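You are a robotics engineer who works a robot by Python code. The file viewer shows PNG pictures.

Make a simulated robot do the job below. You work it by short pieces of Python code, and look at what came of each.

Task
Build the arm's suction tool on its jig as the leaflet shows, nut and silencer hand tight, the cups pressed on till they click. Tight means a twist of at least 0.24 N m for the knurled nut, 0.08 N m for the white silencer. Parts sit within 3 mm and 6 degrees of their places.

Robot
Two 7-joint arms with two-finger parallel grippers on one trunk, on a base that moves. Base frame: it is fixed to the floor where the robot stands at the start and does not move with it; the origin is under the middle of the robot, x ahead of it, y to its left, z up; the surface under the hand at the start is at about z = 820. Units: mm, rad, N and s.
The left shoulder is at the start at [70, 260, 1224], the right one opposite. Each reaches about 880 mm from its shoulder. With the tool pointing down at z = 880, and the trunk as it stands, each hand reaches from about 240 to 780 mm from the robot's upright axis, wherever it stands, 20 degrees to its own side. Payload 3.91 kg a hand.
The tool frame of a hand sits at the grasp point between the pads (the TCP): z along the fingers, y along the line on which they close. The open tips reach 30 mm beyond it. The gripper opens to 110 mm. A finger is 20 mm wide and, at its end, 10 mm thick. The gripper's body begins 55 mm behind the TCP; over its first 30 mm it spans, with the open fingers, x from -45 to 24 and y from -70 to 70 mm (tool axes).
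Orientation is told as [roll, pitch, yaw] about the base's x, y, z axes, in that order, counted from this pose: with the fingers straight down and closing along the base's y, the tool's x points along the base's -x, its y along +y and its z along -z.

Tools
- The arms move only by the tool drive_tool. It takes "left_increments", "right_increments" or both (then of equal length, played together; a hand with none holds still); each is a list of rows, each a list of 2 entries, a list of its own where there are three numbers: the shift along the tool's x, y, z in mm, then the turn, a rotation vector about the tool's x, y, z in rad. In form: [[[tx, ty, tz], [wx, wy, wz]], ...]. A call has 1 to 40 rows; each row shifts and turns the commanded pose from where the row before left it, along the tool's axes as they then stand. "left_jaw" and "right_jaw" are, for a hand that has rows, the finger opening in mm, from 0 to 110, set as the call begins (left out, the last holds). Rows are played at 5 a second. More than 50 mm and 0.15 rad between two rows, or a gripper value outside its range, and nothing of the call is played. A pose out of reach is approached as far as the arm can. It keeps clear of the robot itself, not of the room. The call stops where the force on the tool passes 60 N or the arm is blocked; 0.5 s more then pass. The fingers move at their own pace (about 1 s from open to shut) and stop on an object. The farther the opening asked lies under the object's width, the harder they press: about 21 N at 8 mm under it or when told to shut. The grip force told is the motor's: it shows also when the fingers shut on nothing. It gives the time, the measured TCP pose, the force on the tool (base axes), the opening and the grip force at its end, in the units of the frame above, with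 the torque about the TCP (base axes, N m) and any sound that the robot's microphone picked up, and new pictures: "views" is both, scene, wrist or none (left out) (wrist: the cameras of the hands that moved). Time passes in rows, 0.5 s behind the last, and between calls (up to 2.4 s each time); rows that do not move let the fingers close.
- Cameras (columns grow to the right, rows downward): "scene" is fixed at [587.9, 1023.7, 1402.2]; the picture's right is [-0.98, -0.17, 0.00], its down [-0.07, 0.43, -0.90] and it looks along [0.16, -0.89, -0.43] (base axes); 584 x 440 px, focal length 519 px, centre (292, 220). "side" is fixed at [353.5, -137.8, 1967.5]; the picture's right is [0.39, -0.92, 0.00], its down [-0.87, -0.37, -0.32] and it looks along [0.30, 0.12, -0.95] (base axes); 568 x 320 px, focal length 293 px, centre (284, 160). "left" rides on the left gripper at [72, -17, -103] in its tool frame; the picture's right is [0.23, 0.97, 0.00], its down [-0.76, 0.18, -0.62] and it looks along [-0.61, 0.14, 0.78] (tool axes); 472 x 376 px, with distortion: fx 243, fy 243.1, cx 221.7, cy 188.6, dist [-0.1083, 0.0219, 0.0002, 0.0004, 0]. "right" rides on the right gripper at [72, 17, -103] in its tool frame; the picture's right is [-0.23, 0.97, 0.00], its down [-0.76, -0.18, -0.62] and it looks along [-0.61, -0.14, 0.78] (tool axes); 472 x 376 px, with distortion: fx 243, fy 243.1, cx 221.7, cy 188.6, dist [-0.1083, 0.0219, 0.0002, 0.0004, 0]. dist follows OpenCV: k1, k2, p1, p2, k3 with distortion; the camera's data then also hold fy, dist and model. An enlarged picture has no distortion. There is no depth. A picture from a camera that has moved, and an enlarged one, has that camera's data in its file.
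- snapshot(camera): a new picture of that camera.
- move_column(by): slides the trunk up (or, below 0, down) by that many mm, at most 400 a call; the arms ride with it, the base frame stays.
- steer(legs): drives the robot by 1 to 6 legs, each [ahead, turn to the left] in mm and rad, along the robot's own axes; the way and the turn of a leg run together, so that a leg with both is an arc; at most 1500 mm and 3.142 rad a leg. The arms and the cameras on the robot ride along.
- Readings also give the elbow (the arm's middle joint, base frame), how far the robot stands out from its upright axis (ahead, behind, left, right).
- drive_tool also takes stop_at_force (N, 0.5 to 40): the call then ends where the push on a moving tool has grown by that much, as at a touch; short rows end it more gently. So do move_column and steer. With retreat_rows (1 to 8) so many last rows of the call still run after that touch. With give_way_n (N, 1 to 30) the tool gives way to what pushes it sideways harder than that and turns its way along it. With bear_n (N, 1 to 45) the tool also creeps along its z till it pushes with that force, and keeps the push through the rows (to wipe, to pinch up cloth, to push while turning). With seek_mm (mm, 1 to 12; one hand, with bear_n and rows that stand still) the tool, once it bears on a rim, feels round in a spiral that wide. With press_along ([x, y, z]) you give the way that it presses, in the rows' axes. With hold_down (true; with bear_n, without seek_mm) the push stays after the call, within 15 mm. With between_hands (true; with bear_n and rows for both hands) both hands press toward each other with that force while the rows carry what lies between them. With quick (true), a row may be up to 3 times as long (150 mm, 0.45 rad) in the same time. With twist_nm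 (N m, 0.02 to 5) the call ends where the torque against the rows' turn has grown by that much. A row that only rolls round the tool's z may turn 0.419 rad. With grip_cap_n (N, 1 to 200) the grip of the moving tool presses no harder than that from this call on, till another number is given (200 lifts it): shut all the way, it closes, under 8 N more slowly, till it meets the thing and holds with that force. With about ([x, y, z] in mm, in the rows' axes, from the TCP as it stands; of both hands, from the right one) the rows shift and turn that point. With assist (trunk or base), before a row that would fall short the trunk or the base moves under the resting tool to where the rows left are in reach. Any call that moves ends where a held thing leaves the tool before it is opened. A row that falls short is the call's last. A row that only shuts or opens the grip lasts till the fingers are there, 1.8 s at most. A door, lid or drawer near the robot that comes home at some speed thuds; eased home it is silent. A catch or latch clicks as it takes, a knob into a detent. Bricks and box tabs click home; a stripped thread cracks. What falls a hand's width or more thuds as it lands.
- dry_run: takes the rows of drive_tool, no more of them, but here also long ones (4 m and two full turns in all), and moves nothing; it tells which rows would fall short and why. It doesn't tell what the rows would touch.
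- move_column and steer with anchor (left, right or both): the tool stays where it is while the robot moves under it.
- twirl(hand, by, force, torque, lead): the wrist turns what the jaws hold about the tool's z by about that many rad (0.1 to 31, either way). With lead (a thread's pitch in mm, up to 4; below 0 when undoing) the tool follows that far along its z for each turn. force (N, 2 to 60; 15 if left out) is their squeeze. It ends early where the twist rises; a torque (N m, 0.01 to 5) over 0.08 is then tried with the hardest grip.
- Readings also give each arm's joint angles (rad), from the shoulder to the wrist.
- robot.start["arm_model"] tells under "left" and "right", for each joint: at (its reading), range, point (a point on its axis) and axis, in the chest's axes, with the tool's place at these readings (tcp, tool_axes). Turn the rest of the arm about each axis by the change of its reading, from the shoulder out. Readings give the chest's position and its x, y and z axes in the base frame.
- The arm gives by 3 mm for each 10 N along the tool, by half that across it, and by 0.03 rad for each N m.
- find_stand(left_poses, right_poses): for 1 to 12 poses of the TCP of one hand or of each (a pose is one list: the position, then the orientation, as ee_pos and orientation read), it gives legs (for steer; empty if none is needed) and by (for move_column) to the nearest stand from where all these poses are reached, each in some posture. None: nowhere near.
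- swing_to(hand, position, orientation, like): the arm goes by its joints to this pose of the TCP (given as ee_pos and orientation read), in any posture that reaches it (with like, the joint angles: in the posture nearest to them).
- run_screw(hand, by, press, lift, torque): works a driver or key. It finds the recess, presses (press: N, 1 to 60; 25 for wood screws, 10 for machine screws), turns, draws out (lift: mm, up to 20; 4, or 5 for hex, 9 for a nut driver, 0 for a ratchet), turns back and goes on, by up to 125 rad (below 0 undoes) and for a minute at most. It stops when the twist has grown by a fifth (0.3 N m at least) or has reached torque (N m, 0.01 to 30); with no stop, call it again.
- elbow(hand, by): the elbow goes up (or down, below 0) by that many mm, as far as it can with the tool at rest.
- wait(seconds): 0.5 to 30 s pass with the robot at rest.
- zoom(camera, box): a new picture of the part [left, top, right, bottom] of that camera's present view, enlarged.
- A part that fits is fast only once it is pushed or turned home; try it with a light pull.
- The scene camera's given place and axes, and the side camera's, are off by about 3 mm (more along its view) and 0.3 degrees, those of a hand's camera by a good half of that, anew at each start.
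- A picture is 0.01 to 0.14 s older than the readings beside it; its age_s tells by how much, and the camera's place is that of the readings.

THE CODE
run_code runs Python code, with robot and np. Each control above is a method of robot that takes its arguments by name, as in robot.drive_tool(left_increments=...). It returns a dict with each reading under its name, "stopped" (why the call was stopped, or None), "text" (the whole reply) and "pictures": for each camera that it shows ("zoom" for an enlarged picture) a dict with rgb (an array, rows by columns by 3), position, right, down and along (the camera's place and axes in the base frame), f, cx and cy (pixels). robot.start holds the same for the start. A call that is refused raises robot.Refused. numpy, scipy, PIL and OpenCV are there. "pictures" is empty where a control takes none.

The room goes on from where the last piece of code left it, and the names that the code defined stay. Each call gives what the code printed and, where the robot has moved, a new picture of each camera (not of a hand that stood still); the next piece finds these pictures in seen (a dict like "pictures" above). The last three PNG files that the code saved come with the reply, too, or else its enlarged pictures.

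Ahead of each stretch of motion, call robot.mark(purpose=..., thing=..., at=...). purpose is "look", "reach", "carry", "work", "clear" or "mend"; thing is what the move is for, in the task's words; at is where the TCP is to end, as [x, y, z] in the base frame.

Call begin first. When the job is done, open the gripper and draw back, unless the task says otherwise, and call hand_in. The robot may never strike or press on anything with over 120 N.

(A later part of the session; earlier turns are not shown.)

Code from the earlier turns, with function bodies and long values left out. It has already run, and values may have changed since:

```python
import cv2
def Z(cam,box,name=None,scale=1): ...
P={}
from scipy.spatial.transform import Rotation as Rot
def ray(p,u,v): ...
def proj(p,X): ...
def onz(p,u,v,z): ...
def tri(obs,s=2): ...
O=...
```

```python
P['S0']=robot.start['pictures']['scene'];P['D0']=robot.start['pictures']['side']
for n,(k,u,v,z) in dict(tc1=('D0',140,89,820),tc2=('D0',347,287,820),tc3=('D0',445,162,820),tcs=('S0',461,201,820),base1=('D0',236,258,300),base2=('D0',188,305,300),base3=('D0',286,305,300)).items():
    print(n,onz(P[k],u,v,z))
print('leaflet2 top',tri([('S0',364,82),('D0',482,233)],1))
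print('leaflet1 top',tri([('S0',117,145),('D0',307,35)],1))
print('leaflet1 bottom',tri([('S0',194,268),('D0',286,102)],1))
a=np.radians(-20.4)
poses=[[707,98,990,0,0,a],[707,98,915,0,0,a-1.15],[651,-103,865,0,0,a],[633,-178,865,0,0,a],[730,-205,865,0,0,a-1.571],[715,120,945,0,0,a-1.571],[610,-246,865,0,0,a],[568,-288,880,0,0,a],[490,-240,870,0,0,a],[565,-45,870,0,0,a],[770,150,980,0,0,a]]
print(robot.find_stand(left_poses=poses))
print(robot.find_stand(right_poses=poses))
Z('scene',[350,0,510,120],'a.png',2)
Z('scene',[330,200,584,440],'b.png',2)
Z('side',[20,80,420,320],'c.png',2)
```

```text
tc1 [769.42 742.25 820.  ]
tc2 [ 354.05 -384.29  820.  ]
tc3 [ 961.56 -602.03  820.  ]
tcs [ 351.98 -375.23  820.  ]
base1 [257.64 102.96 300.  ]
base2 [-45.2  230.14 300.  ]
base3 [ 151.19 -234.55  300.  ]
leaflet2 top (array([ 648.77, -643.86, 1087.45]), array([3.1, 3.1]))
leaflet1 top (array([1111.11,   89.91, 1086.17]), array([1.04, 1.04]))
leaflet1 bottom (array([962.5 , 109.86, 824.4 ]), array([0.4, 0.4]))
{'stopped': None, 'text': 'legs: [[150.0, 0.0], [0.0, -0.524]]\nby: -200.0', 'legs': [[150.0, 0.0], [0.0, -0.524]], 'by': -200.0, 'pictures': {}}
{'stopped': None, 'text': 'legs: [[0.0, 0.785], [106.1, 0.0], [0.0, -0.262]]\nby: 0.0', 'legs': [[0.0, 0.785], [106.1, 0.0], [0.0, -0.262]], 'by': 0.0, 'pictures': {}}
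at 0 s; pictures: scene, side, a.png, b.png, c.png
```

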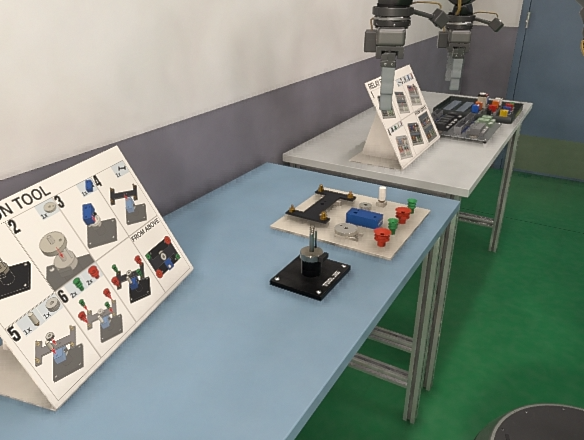

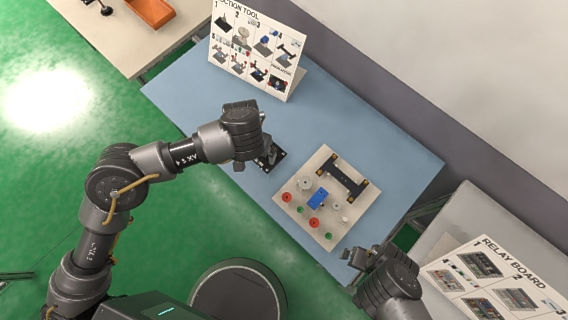

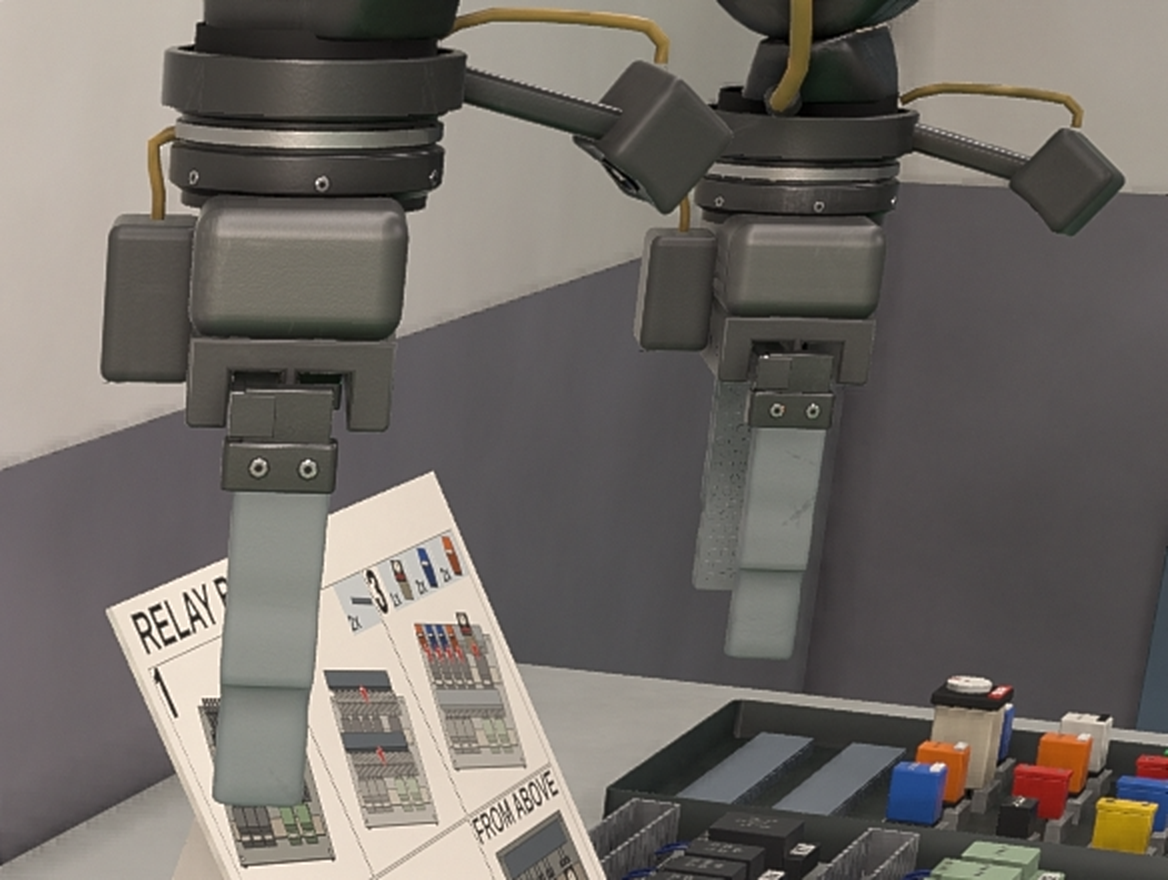

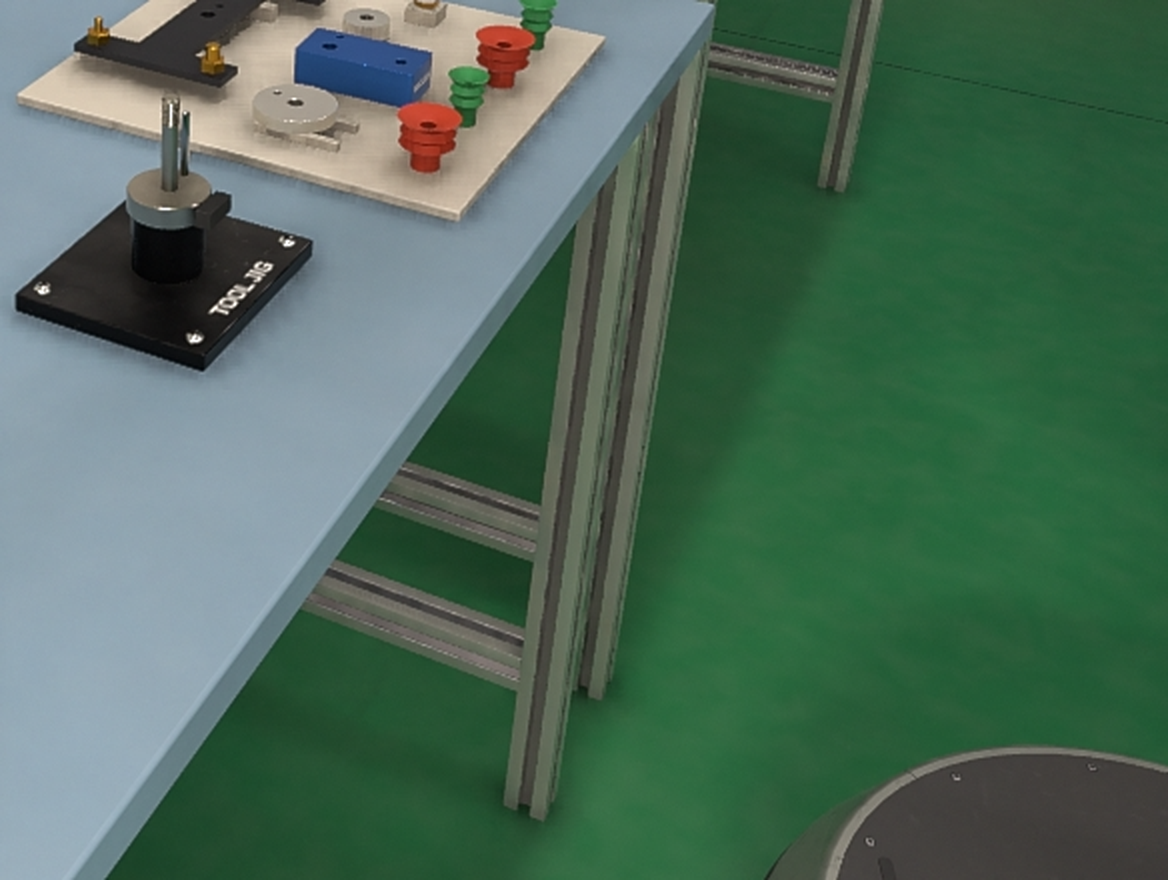

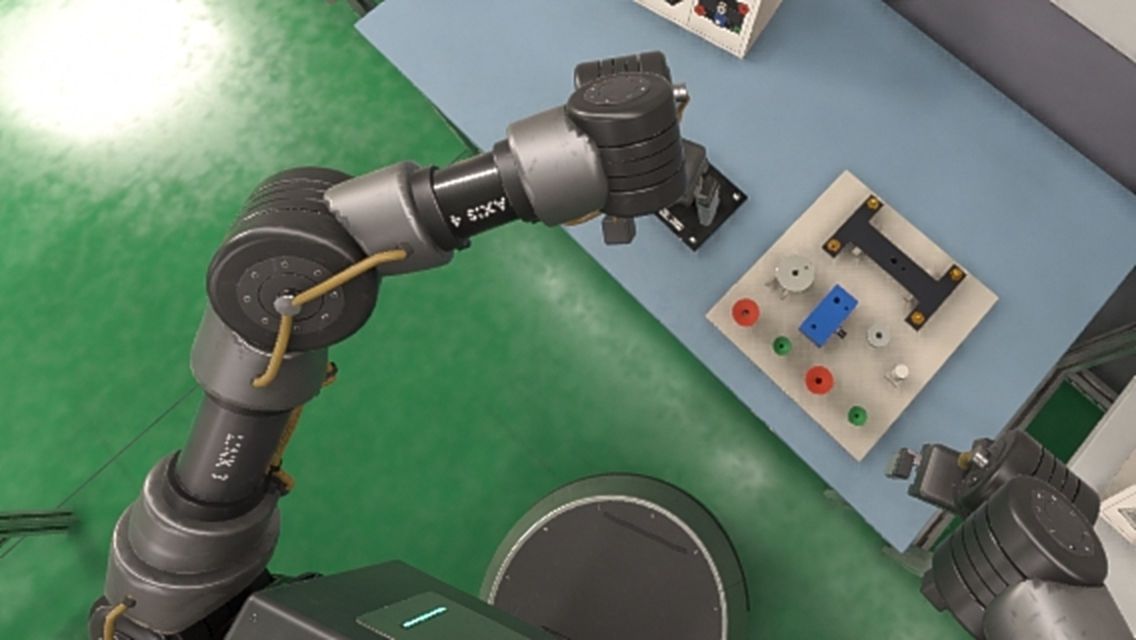

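```python
AM={h:{k:np.array(v) for k,v in robot.start['arm_model'][h].items()} for h in ('left','right')}
def fk(h,q,full=False):
    m=AM[h];R=np.eye(3);t=np.zeros(3);pts=[];ax=[]
    for i in range(7):
        pts.append(R@m['point'][i]+t);ax.append(R@m['axis'][i])
        Ri=cv2.Rodrigues(m['axis'][i]/np.linalg.norm(m['axis'][i])*(q[i]-m['at'][i]))[0]
        ti=m['point'][i]-Ri@m['point'][i]
        t=R@ti+t;R=R@Ri
    p=R@m['tcp']+t;Rt=R@m['tool_axes'].T
    return (p,Rt,np.array(pts),np.array(ax)) if full else (p,Rt)
R0=np.diag([-1.,1,-1])
def Rz(a): return Rot.from_euler('z',a).as_matrix()
def ori2R(o): return Rot.from_euler('xyz',o).as_matrix()@R0
def R2ori(R): return Rot.from_matrix(R@R0.T).as_euler('xyz')
def ik(h,p,R,q0,it=150,null=True):
    q=q0.copy();lo,hi=AM[h]['range'].T
    for i in range(it):
        pp,RR,pts,ax=fk(h,q,True)
        e=np.r_[(p-pp)/300,cv2.Rodrigues(R@RR.T)[0].ravel()]
        J=np.vstack([np.cross(ax,pp-pts).T/300,ax.T])
        n=np.linalg.norm(e)
        if n>0.1:e*=0.1/n
        Ji=J.T@np.linalg.inv(J@J.T+1e-4*np.eye(6))
        g=np.exp(-(q-lo)/0.2)-np.exp(-(hi-q)/0.2)
        dq=Ji@e+(0.1*(np.eye(7)-Ji@J)@g if null and i<it-30 else 0)
        q=np.clip(q+dq,lo,hi)
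    return q,np.linalg.norm(p-pp),np.min(np.r_[q-lo,hi-q]),np.linalg.svd(J)[1][-1],pts[3]
for (bx,by,bh,cz) in [(130,-23,-0.356,1224),(130,-35,-0.52,1224),(160,-42,-0.52,1224),(160,-42,-0.52,1324),(160,-30,-0.356,1224),(160,-30,-0.356,1300)]:
    print(bx,by,bh,cz)
    for ps in poses:
        Rc=Rz(bh);p=Rc.T@(np.array(ps[:3])-[bx,by,cz]);R=Rc.T@ori2R(ps[3:])
        q,e,m,s,el=ik('left',p,R,AM['left']['at'])
        print('  ',np.array(ps),q,'err %.1f marg %.2f sv %.2f'%(e,m,s),el.round())
```

```text
3.  ] err 22.4 marg 0.00 sv 0.38 [426. 154. -76.]
   [565.   -45.   870.     0.     0.    -0.36] [ 1.47  0.34 -1.78  2.04 -1.39 -0.19  3.  ] err 0.0 marg 0.00 sv 0.42 [434. 359. -41.]
   [770.   150.   980.     0.     0.    -0.36] [ 1.97  0.76 -2.21  1.67 -1.19  0.25  2.43] err 0.0 marg 0.28 sv 0.39 [345. 503.  97.]
130 -35 -0.52 1224
   [707.    98.   990.     0.     0.    -0.36] [ 2.11  0.99 -2.23  2.09 -1.26  0.15  2.76] err 0.0 marg 0.21 sv 0.44 [275. 564. 100.]
   [707.    98.   915.     0.     0.    -1.51] [ 1.86  1.   -2.17  2.03 -1.18 -0.02  1.56] err 0.0 marg 0.28 sv 0.44 [292. 565.  47.]
   [ 651.   -103.    865.      0.      0.     -0.36] [ 1.46  0.5  -1.74  1.81 -1.38 -0.15  3.  ] err 0.0 marg 0.00 sv 0.43 [413. 416. -43.]
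   [ 633.   -178.    865.      0.      0.     -0.36] [ 1.4   0.31 -1.62  1.62 -1.47 -0.17  3.  ] err 2.3 marg 0.00 sv 0.40 [434. 345. -65.]
   [ 730.   -205.    865.      0.      0.     -1.93] [ 1.63  0.17 -2.13  1.23 -1.07  0.23  1.27] err 0.0 marg 0.40 sv 0.31 [447. 299.   8.]
   [715.   120.   945.     0.     0.    -1.93] [ 1.97  1.05 -2.21  2.04 -1.23  0.05  1.09] err 0.0 marg 0.24 sv 0.44 [269. 577.  65.]
   [ 610.   -246.    865.      0.      0.     -0.36] [ 1.4   0.12 -1.62  1.41 -1.47 -0.16  3.  ] err 2.4 marg 0.00 sv 0.36 [443. 273. -66.]
   [ 568.   -288.    880.      0.      0.     -0.36] [ 1.42 -0.02 -1.6   1.36 -1.47 -0.14  3.  ] err 11.4 marg 0.00 sv 0.35 [443. 222. -58.]
   [ 490.   -240.    870.      0.      0.     -0.36] [ 1.38  0.01 -1.64  1.76 -1.47 -0.22  3.  ] err 19.5 marg 0.00 sv 0.42 [441. 232. -74.]
   [565.   -45.   870.     0.     0.    -0.36] [ 1.62  0.51 -2.05  2.24 -1.18 -0.24  3.  ] err 0.0 marg 0.00 sv 0.39 [414. 420.   4.]
   [770.   150.   980.     0.     0.    -0.36] [ 2.08  1.07 -2.26  1.82 -1.28  0.17  2.43] err 0.0 marg 0.18 sv 0.42 [258. 580.  82.]
160 -42 -0.52 1224
   [707.    98.   990.     0.     0.    -0.36] [ 2.13  1.02 -2.24  2.22 -1.26  0.12  2.85] err 0.0 marg 0.15 sv 0.44 [264. 571. 100.]
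   [707.    98.   915.     0.     0.    -1.51] [ 1.87  1.03 -2.18  2.15 -1.19 -0.06  1.65] err 0.0 marg 0.27 sv 0.43 [282. 572.  46.]
   [ 651.   -103.    865.      0.      0.     -0.36] [ 1.41  0.51 -1.68  1.92 -1.45 -0.2   3.  ] err 0.0 marg 0.00 sv 0.43 [411. 417. -58.]
   [ 633.   -178.    865.      0.      0.     -0.36] [ 1.38  0.31 -1.62  1.74 -1.47 -0.2   3.  ] err 8.9 marg 0.00 sv 0.42 [433. 345. -71.]
   [ 730.   -205.    865.      0.      0.     -1.93] [ 1.65  0.2  -2.12  1.39 -1.06  0.17  1.38] err 0.0 marg 0.41 sv 0.35 [446. 309.  14.]
   [715.   120.   945.     0.     0.    -1.93] [ 1.99  1.09 -2.22  2.16 -1.24  0.01  1.17] err 0.0 marg 0.22 sv 0.44 [256. 585.  63.]
   [ 610.   -246.    865.      0.      0.     -0.36] [ 1.38  0.12 -1.6   1.53 -1.47 -0.19  3.  ] err 12.0 marg 0.00 sv 0.39 [442. 273. -73.]
   [ 568.   -288.    880.      0.      0.     -0.36] [ 1.4  -0.03 -1.59  1.47 -1.47 -0.18  3.  ] err 19.9 marg 0.00 sv 0.38 [442. 219. -65.]
   [ 490.   -240.    870.      0.      0.     -0.36] [ 1.39 -0.03 -1.67  1.84 -1.47 -0.22  3.  ] err 16.0 marg 0.00 sv 0.42 [440. 218. -72.]
   [565.   -45.   870.     0.     0.    -0.36] [ 1.72  0.4  -2.23  2.34 -1.03 -0.29  3.  ] err 0.0 marg 0.00 sv 0.36 [427. 385.  34.]
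   [770.   150.   980.     0.     0.    -0.36] [ 2.11  1.12 -2.27  1.96 -1.3   0.14  2.51] err 0.0 marg 0.16 sv 0.44 [239. 591.  79.]
160 -42 -0.52 1324
   [707.    98.   990.     0.     0.    -0.36] [ 1.76  1.03 -2.13  2.12 -1.18 -0.12  2.77] err 0.0 marg 0.23 sv 0.43 [285. 572.  25.]
   [707.    98.   915.     0.     0.    -1.51] [ 1.5   1.01 -2.06  1.98 -1.08 -0.24  1.51] err 0.0 marg 0.39 sv 0.43 [294. 565. -29.]
   [ 651.   -103.    865.      0.      0.     -0.36] [ 1.26  0.47 -1.8   1.72 -1.24 -0.33  2.96] err 0.0 marg 0.04 sv 0.43 [ 401.  405. -115.]
   [ 633.   -178.    865.      0.      0.     -0.36] [ 1.24  0.27 -1.74  1.54 -1.3  -0.31  2.98] err 0.0 marg 0.02 sv 0.41 [ 420.  333. -127.]
   [ 730.   -205.    865.      0.      0.     -1.93] [ 1.41  0.16 -2.07  1.16 -1.03  0.05  1.21] err 0.0 marg 0.43 sv 0.31 [440. 294. -74.]
   [715.   120.   945.     0.     0.    -1.93] [ 1.61  1.08 -2.09  2.02 -1.12 -0.19  1.06] err 0.0 marg 0.35 sv 0.43 [273. 581.  -8.]
   [ 610.   -246.    865.      0.      0.     -0.36] [ 1.22  0.09 -1.7   1.33 -1.33 -0.3   2.96] err 0.0 marg 0.04 sv 0.36 [ 425.  262. -133.]
   [ 568.   -288.    880.      0.      0.     -0.36] [ 1.18 -0.05 -1.58  1.25 -1.45 -0.37  3.  ] err 0.0 marg 0.00 sv 0.34 [ 418.  212. -144.]
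   [ 490.   -240.    870.      0.      0.     -0.36] [ 1.07 -0.02 -1.59  1.59 -1.47 -0.51  3.  ] err 26.5 marg 0.00 sv 0.40 [ 402.  223. -180.]
   [565.   -45.   870.     0.     0.    -0.36] [ 1.16  0.54 -1.78  2.09 -1.37 -0.51  3.  ] err 0.0 marg 0.00 sv 0.34 [ 380.  427. -141.]
   [770.   150.   980.     0.     0.    -0.36] [ 1.73  1.13 -2.11  1.86 -1.17 -0.04  2.44] err 0.0 marg 0.29 sv 0.44 [256. 591.  14.]
160 -30 -0.356 1224
   [707.    98.   990.     0.     0.    -0.36] [ 2.02  0.74 -2.16  2.05 -1.18  0.17  2.82] err 0.0 marg 0.18 sv 0.45 [345. 496. 115.]
   [707.    98.   915.     0.     0.    -1.51] [ 1.83  0.73 -2.16  1.99 -1.12  0.01  1.63] err 0.0 marg 0.35 sv 0.45 [363. 494.  60.]
   [ 651.   -103.    865.      0.      0.     -0.36] [ 1.48  0.25 -1.77  1.7  -1.36 -0.12  3.  ] err 0.0 marg 0.00 sv 0.42 [442. 326. -40.]
   [ 633.   -178.    865.      0.      0.     -0.36] [ 1.46  0.05 -1.73  1.49 -1.39 -0.1   3.  ] err 0.0 marg 0.00 sv 0.38 [446. 250. -48.]
   [ 730.   -205.    865.      0.      0.     -1.93] [ 1.61 -0.1  -2.13  1.05 -1.09  0.3   1.21] err 0.0 marg 0.31 sv 0.25 [444. 198.  -2.]
   [715.   120.   945.     0.     0.    -1.93] [ 1.92  0.79 -2.18  2.01 -1.15  0.08  1.16] err 0.0 marg 0.32 sv 0.45 [343. 511.  81.]
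   [ 610.   -246.    865.      0.      0.     -0.36] [ 1.48 -0.15 -1.79  1.27 -1.35 -0.03  3.  ] err 0.0 marg 0.00 sv 0.32 [437. 175. -40.]
   [ 568.   -288.    880.      0.      0.     -0.36] [ 1.44 -0.28 -1.66  1.16 -1.47 -0.1   3.  ] err 1.1 marg 0.00 sv 0.30 [421. 127. -51.]
   [ 490.   -240.    870.      0.      0.     -0.36] [ 1.36 -0.22 -1.63  1.59 -1.47 -0.23  3.  ] err 26.1 marg 0.00 sv 0.40 [423. 147. -79.]
   [565.   -45.   870.     0.     0.    -0.36] [ 1.54  0.3  -1.9   2.15 -1.3  -0.21  3.  ] err 0.0 marg 0.00 sv 0.41 [440. 344. -20.]
   [770.   150.   980.     0.     0.    -0.36] [ 2.    0.81 -2.21  1.81 -1.2   0.21  2.51] err 0.0 marg 0.27 sv 0.42 [330. 518.  99.]
160 -30 -0.356 1300
   [707.    98.   990.     0.     0.    -0.36] [ 1.8   0.74 -2.12  1.99 -1.15  0.    2.77] err 0.0 marg 0.23 sv 0.44 [362. 497.  53.]
   [707.    98.   915.     0.     0.    -1.51] [ 1.61  0.72 -2.1   1.88 -1.07 -0.12  1.54] err 0.0 marg 0.39 sv 0.44 [372. 491.  -5.]
   [ 651.   -103.    865.      0.      0.     -0.36] [ 1.36  0.23 -1.86  1.56 -1.23 -0.2   2.9 ] err 0.0 marg 0.10 sv 0.41 [435. 316. -88.]
   [ 633.   -178.    865.      0.      0.     -0.36] [ 1.33  0.03 -1.82  1.35 -1.27 -0.18  2.9 ] err 0.0 marg 0.11 sv 0.36 [436. 240. -96.]
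   [ 730.   -205.    865.      0.      0.     -1.93] [ 1.42 -0.14 -2.1   0.83 -1.09  0.22  1.07] err 0.0 marg 0.26 sv 0.20 [434. 180. -70.]
   [715.   120.   945.     0.     0.    -1.93] [ 1.7   0.78 -2.13  1.92 -1.1  -0.07  1.09] err 0.0 marg 0.37 sv 0.44 [356. 509.  19.]
   [ 610.   -246.    865.      0.      0.     -0.36] [ 1.31 -0.17 -1.79  1.09 -1.3  -0.15  2.85] err 0.0 marg 0.16 sv 0.29 [ 423.  166. -102.]
   [ 568.   -288.    880.      0.      0.     -0.36] [ 1.3  -0.3  -1.75  1.01 -1.35 -0.17  2.89] err 0.0 marg 0.10 sv 0.27 [407. 118. -99.]
   [ 490.   -240.    870.      0.      0.     -0.36] [ 1.14 -0.21 -1.61  1.41 -1.47 -0.43  3.  ] err 21.4 marg 0.00 sv 0.38 [ 400.  150. -152.]
   [565.   -45.   870.     0.     0.    -0.36] [ 1.21  0.34 -1.71  1.97 -1.47 -0.42  3.  ] err 0.0 marg 0.00 sv 0.39 [ 412.  357. -133.]
   [770.   150.   980.     0.     0.    -0.36] [ 1.78  0.82 -2.14  1.75 -1.14  0.07  2.47] err 0.0 marg 0.32 sv 0.42 [344. 520.  41.]
at 0 s; pictures: none, as the robot has not moved
```

```python
b=a-np.pi/2
poses=[[707,98,1030,0,0,b],[707,98,915,0,0,b-0.7],[651,-103,865,0,0,b+0.5],[610,-170,865,0,0,b],[730,-205,865,0,0,b],[610,-246,865,0,0,b],[568,-288,880,0,0,b],[490,-240,870,0,0,b],[565,-45,870,0,0,b],[770,150,980,0,0,b],[645,45,980,0,0,b]]
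for (L,bh,cz) in [(130,-0.52,1224),(150,-0.56,1224)]:
    bx=L*np.sin(bh)/bh;by=L*(1-np.cos(bh))/bh
    print(bx,by,bh,cz)
    for ps in poses:
        Rc=Rz(bh);p=Rc.T@(np.array(ps[:3])-[bx,by,cz]);R=Rc.T@ori2R(ps[3:])
        q,e,m,s,el=ik('left',p,R,AM['left']['at'])
        print('  ',ps[:3],q,'err %.1f marg %.2f sv %.2f'%(e,m,s),el.round())
def ZA(cam,X,w,name=None,scale=2,key=None):
    """zoom about the 3D point X, box w px wide"""
    s=robot.snapshot(camera=cam)['pictures'][cam]
    d=np.asarray(X,float)-s['position'];x=d@s['right']/(d@s['along']);y=d@s['down']/(d@s['along'])
    if 'dist' in s:
        r2=x*x+y*y;k=1+s['dist'][0]*r2+s['dist'][1]*r2*r2;x*=k;y*=k
    H,W=s['rgb'].shape[:2];h=w*H/W
    u=np.clip(s['cx']+s['f']*x,w/2,W-w/2);v=np.clip(s['cy']+s['f']*y,h/2,H-h/2)
    p=Z(cam,[u-w/2,v-h/2,u+w/2,v+h/2],name,scale);p['cam']=cam
    if key:P[key]=p
    return p
p=ZA('scene',[707,98,905],50,'a.png',key='S_stud');print(p['f'],p['cx'],p['cy'])
p=ZA('left',[707,98,905],45,'b.png',key='L0_stud');print(p['f'],p['cx'],p['cy'],p['position'])
p=ZA('scene',[723,-229,845],75,'c.png',key='S_frame')
```

```text
124.22003446093419 -33.04520508058753 -0.52 1224
   [707, 98, 1030] [ 2.23  0.96 -2.28  2.07 -1.27  0.25  1.18] err 0.0 marg 0.19 sv 0.44 [268. 557. 129.]
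   [707, 98, 915] [ 1.86  0.99 -2.17  2.01 -1.18 -0.01  0.43] err 0.0 marg 0.29 sv 0.44 [294. 563.  47.]
   [651, -103, 865] [ 1.68  0.43 -2.12  1.83 -1.06 -0.02  2.03] err 0.0 marg 0.41 sv 0.44 [424. 394.  23.]
   [610, -170, 865] [ 1.68  0.23 -2.11  1.76 -1.04  0.01  1.67] err 0.0 marg 0.42 sv 0.43 [444. 321.  25.]
   [730, -205, 865] [ 1.63  0.16 -2.13  1.19 -1.07  0.25  1.24] err 0.0 marg 0.39 sv 0.30 [448. 296.   6.]
   [610, -246, 865] [ 1.66  0.04 -2.1   1.49 -1.05  0.13  1.62] err 0.0 marg 0.41 sv 0.38 [449. 250.  18.]
   [568, -288, 880] [ 1.68 -0.09 -2.08  1.45 -1.07  0.17  1.71] err 0.0 marg 0.32 sv 0.36 [444. 201.  27.]
   [490, -240, 870] [ 1.68 -0.07 -2.06  1.8  -1.06  0.    2.01] err 0.0 marg 0.33 sv 0.44 [444. 205.  27.]
   [565, -45, 870] [ 1.69  0.48 -2.15  2.23 -1.08 -0.22  1.82] err 0.0 marg 0.29 sv 0.40 [417. 411.  26.]
   [770, 150, 980] [ 2.07  1.05 -2.26  1.8  -1.28  0.18  0.85] err 0.0 marg 0.19 sv 0.42 [262. 577.  83.]
   [645, 45, 980] [ 2.05  0.84 -2.2   2.26 -1.17  0.09  1.5 ] err 0.0 marg 0.26 sv 0.44 [320. 524. 110.]
142.28201730023662 -40.91380954997783 -0.56 1224
   [707, 98, 1030] [ 2.3   1.06 -2.3   2.19 -1.32  0.23  1.23] err 0.0 marg 0.15 sv 0.44 [237. 579. 121.]
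   [707, 98, 915] [ 1.87  1.09 -2.18  2.11 -1.21 -0.05  0.48] err 0.0 marg 0.26 sv 0.44 [264. 584.  42.]
   [651, -103, 865] [ 1.68  0.49 -2.12  1.94 -1.07 -0.08  2.11] err 0.0 marg 0.40 sv 0.45 [415. 416.  22.]
   [610, -170, 865] [ 1.68  0.28 -2.12  1.88 -1.05 -0.05  1.76] err 0.0 marg 0.42 sv 0.44 [440. 340.  26.]
   [730, -205, 865] [ 1.65  0.26 -2.12  1.37 -1.06  0.17  1.34] err 0.0 marg 0.40 sv 0.35 [443. 331.  13.]
   [610, -246, 865] [ 1.67  0.1  -2.1   1.62 -1.05  0.07  1.72] err 0.0 marg 0.42 sv 0.41 [449. 273.  22.]
   [568, -288, 880] [ 1.7  -0.03 -2.08  1.58 -1.05  0.12  1.82] err 0.0 marg 0.37 sv 0.39 [446. 221.  33.]
   [490, -240, 870] [ 1.69 -0.05 -2.07  1.9  -1.06 -0.04  2.11] err 0.0 marg 0.35 sv 0.44 [445. 214.  29.]
   [565, -45, 870] [ 1.69  0.5  -2.17  2.33 -1.09 -0.28  1.92] err 0.0 marg 0.19 sv 0.37 [413. 421.  23.]
   [770, 150, 980] [ 2.13  1.17 -2.28  1.91 -1.33  0.14  0.89] err 0.0 marg 0.14 sv 0.43 [225. 599.  74.]
   [645, 45, 980] [ 2.08  0.91 -2.22  2.37 -1.19  0.05  1.58] err 0.0 marg 0.14 sv 0.41 [299. 543. 107.]
6065.7 46.7 -39.3
2503.9 168.9 721.1 [ 507.3   38.6 1320.7]
at 0 s; pictures: a.png, b.png, c.png
```

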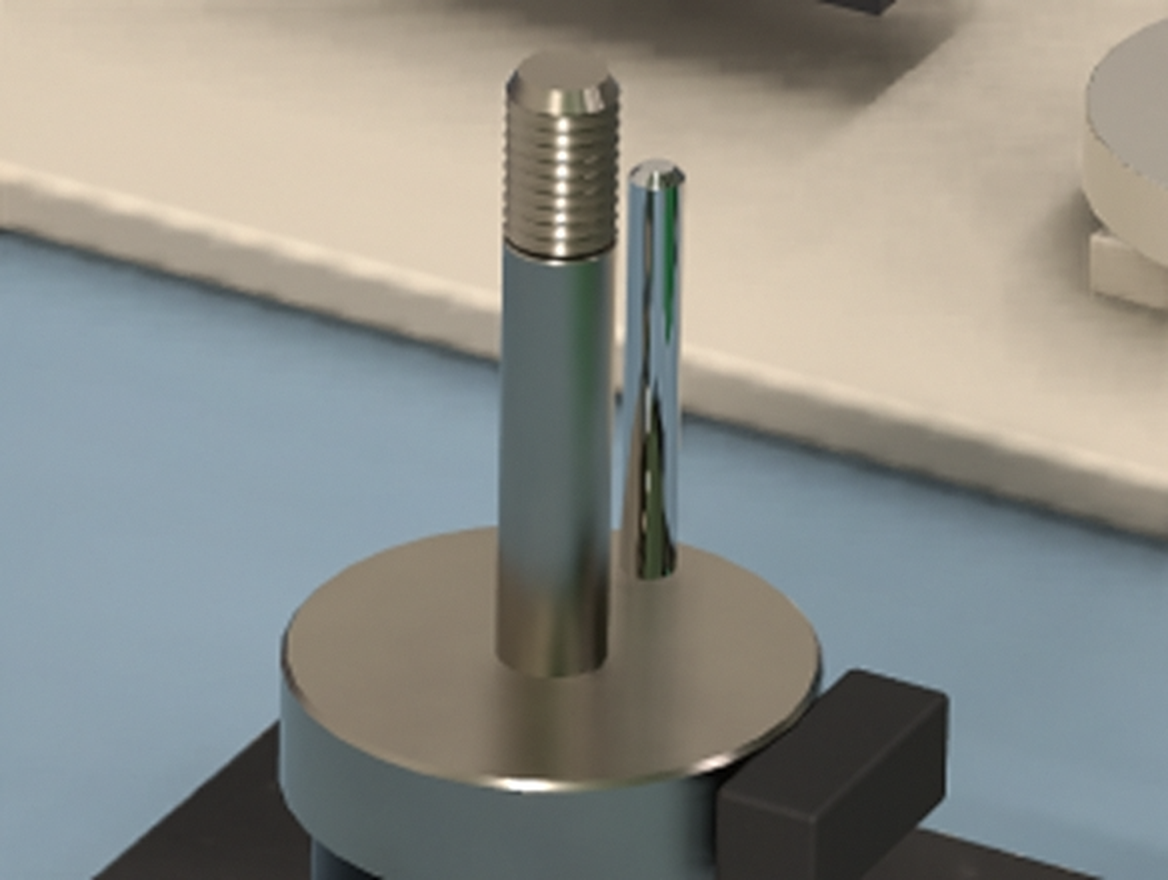

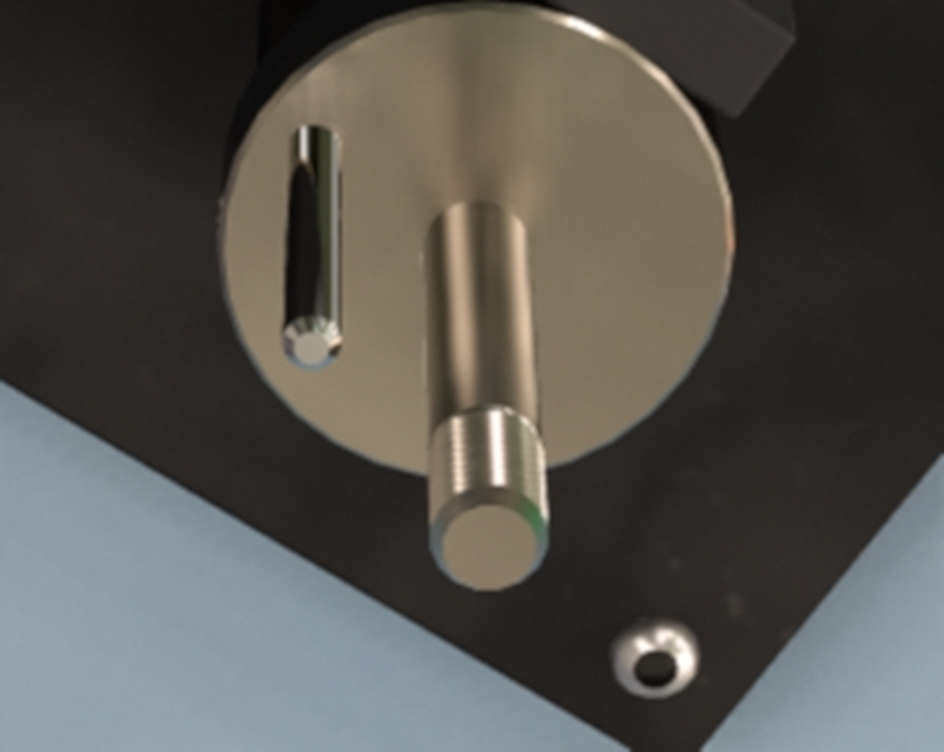

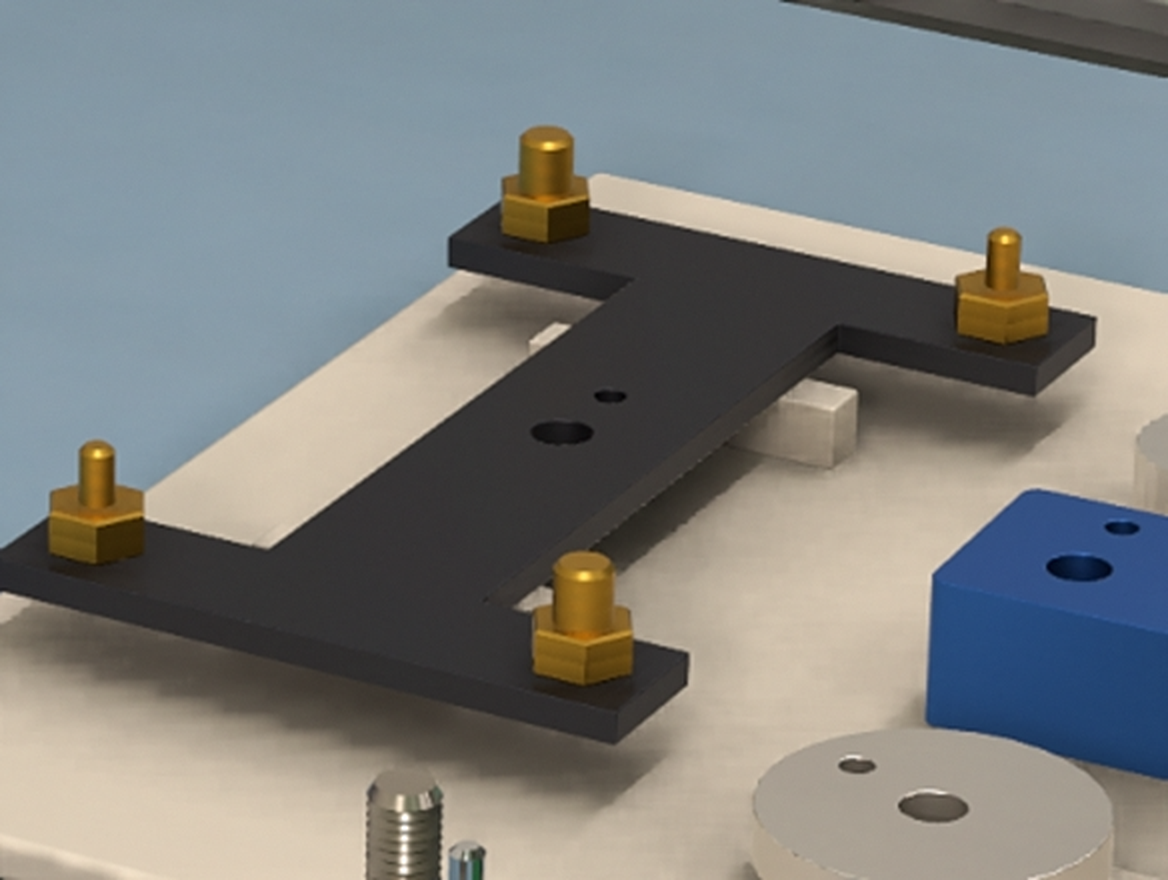

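```python
W6={'scene':97,'side':94,'left':78,'right':78}
X0={k:tri(o)[0] for k,o in O.items()}
X0['blk']=(X0['blk_c']+X0['blk_s'])/2
for cam,c in (('scene','S'),('side','D'),('left','L0'),('right','R0')):
    for n in ('disc_c','blk','nut','fr_c','sil'):
        ZA(cam,X0[n],W6[cam],key=c+'_'+n)
ZA('right',X0['stud']-[0,0,30],78,'a.png',key='R0_stud')
ZA('scene',[578,110,1200],60,'b.png',key='S_fing0')
ZA('left',[578,110,1200],110,'c.png',key='L0_fingA')
ZA('left',[578,0,1200],110,key='L0_fingB');
```

```text
at 0 s; pictures: a.png, b.png, c.png
```

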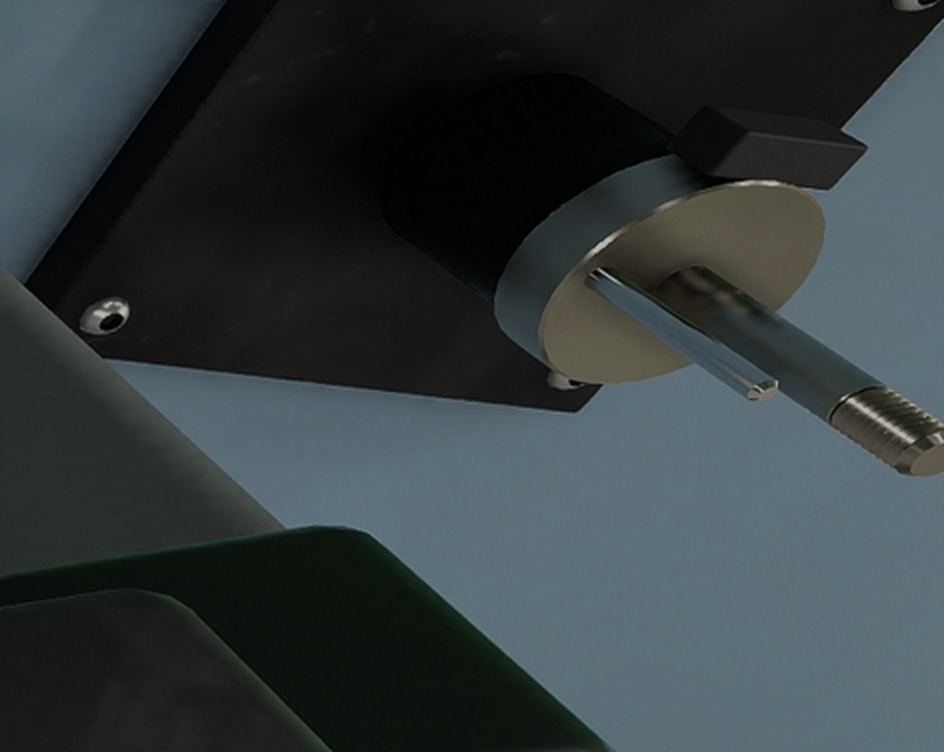

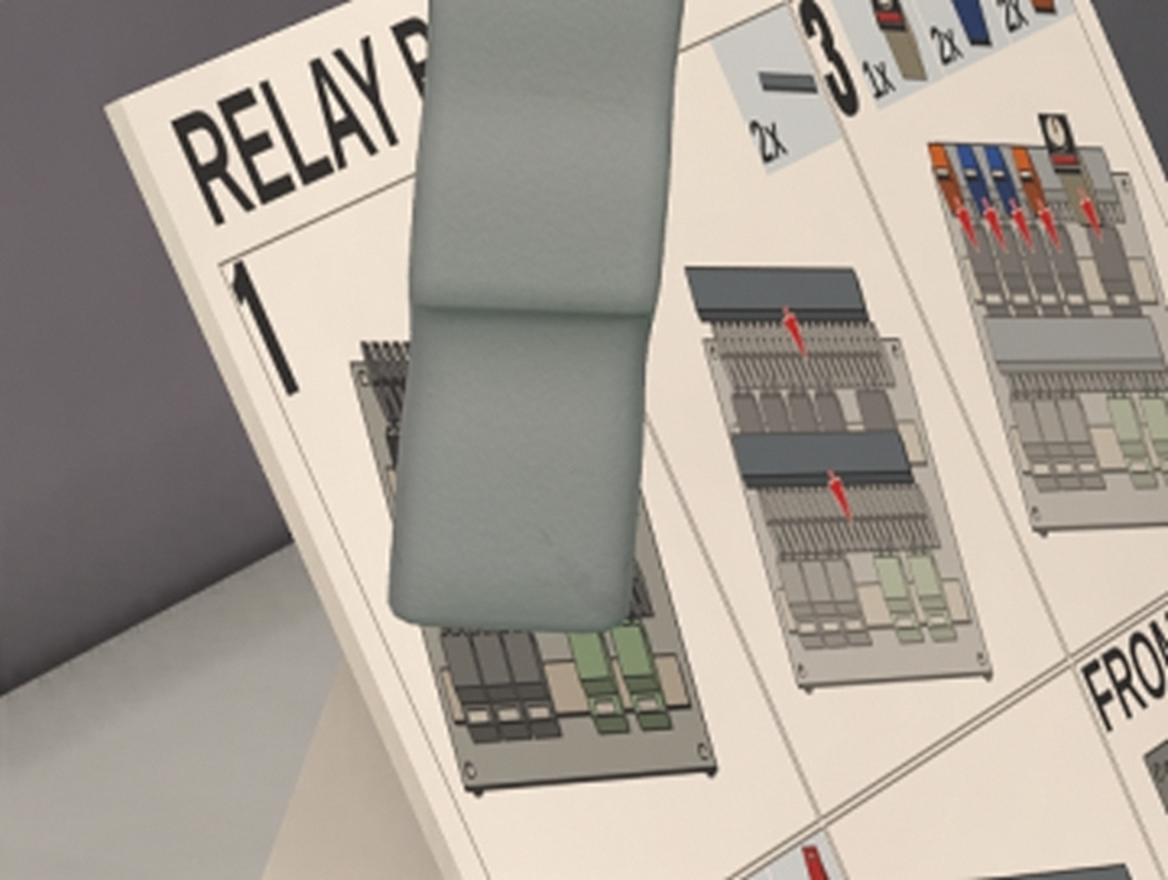

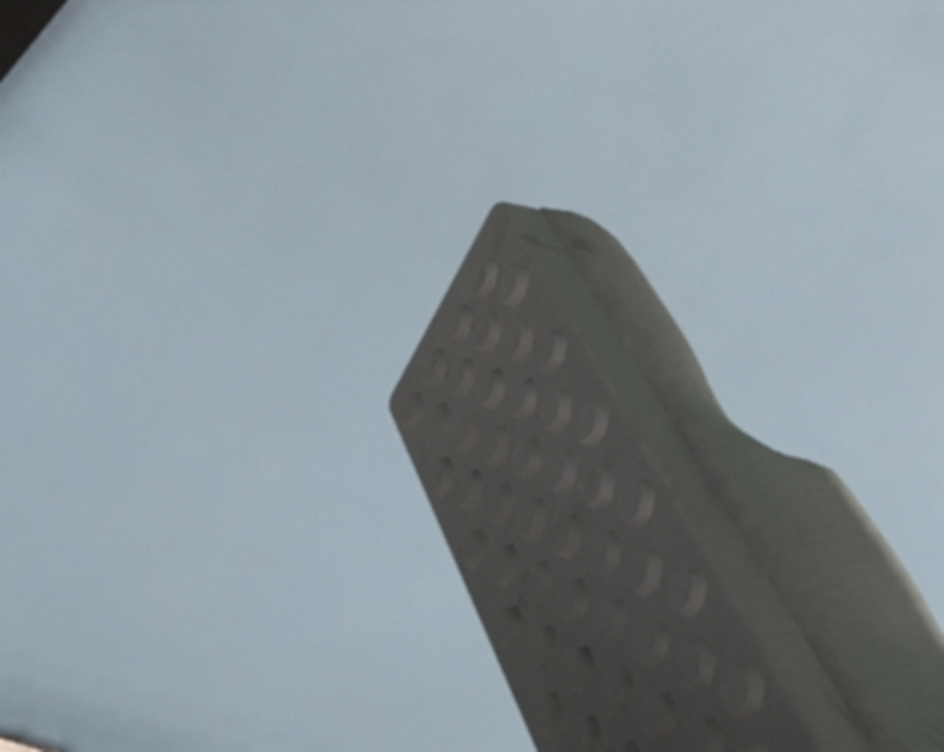

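```python
ST={'L0':robot.start}
def show(r,h='left'):
    print('t',r['time'],'pos',r[h+'_ee_pos'],'ori',np.round(r[h+'_orientation'],4).tolist(),'F',r[h+'_wrist_force'],'T',r[h+'_torque'],'gap',r[h+'_finger_gap'],'grip',r[h+'_grasp_force'],'q',r[h+'_joint angles'],'stopped',r['stopped'])
    known=set(robot.start.keys())
    for k in r:
        if k not in known: print('  ',k,':',r[k])
robot.mark(purpose='reach',thing='the parts and the jig',at=[658,-274,1215])
cur=robot.steer(legs=[[135,-0.52]])
print(cur['text'])
s=robot.snapshot(camera='left');print(s['text'],{k:v for k,v in s['pictures']['left'].items() if k!='rgb'})
print(ori2R(cur['left_orientation']).T@(s['pictures']['left']['position']-np.array(cur['left_ee_pos'])))
```

```text
time: 2.0
left_ee_pos: [658.4, -276.0, 1215.3]
left_orientation: [-0.001, 0.001, -0.525]
left_wrist_force: [0.6, 0.4, 0.9]
left_torque: [-0.01, 0.0, 0.03]
left_finger_gap: 110.2
left_grasp_force: 0.0
left_joint angles: [2.253, -0.105, -2.114, 1.03, -1.461, 0.885, 2.559]
left_elbow: [546.8, -54.5, 1446.1]
right_ee_pos: [325.1, -533.1, 1178.0]
right_orientation: [-0.001, 0.0, -0.528]
right_wrist_force: [-0.2, 1.1, -0.9]
right_torque: [0.01, 0.02, 0.01]
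right_finger_gap: 110.1
right_grasp_force: 0.1
right_joint angles: [-0.356, 2.56, 0.494, 2.136, -0.918, 0.679, 2.813]
right_elbow: [78.2, -532.3, 1520.5]
trunk travel left (down, up): [-734.0, 206.0]
robot x, y, heading: [125.5, -35.3, -0.528]
stands out: [633.0, 284.0, 323.0, 533.0]
chest position: [129.6, -33.0, 1222.4]
chest axes: [[0.8644, -0.5027, 0.0006], [0.5027, 0.8644, -0.0008], [-0.0001, 0.0009, 1.0]]
taken {'position': array([ 586.7, -254.8, 1320.5]), 'right': array([ 0.29,  0.96, -0.  ]), 'down': array([ 0.75, -0.23,  0.62]), 'along': array([ 0.6 , -0.18, -0.78]), 'f': 243.0, 'cx': 221.7, 'cy': 188.6, 'fy': 243.1, 'dist': array([-0.11,  0.02,  0.  ,  0.  ,  0.  ]), 'model': 'radial', 'age_s': 0.101}
[  72.77  -17.7  -105.11]
at 2 s; pictures: scene, right, left, side
```

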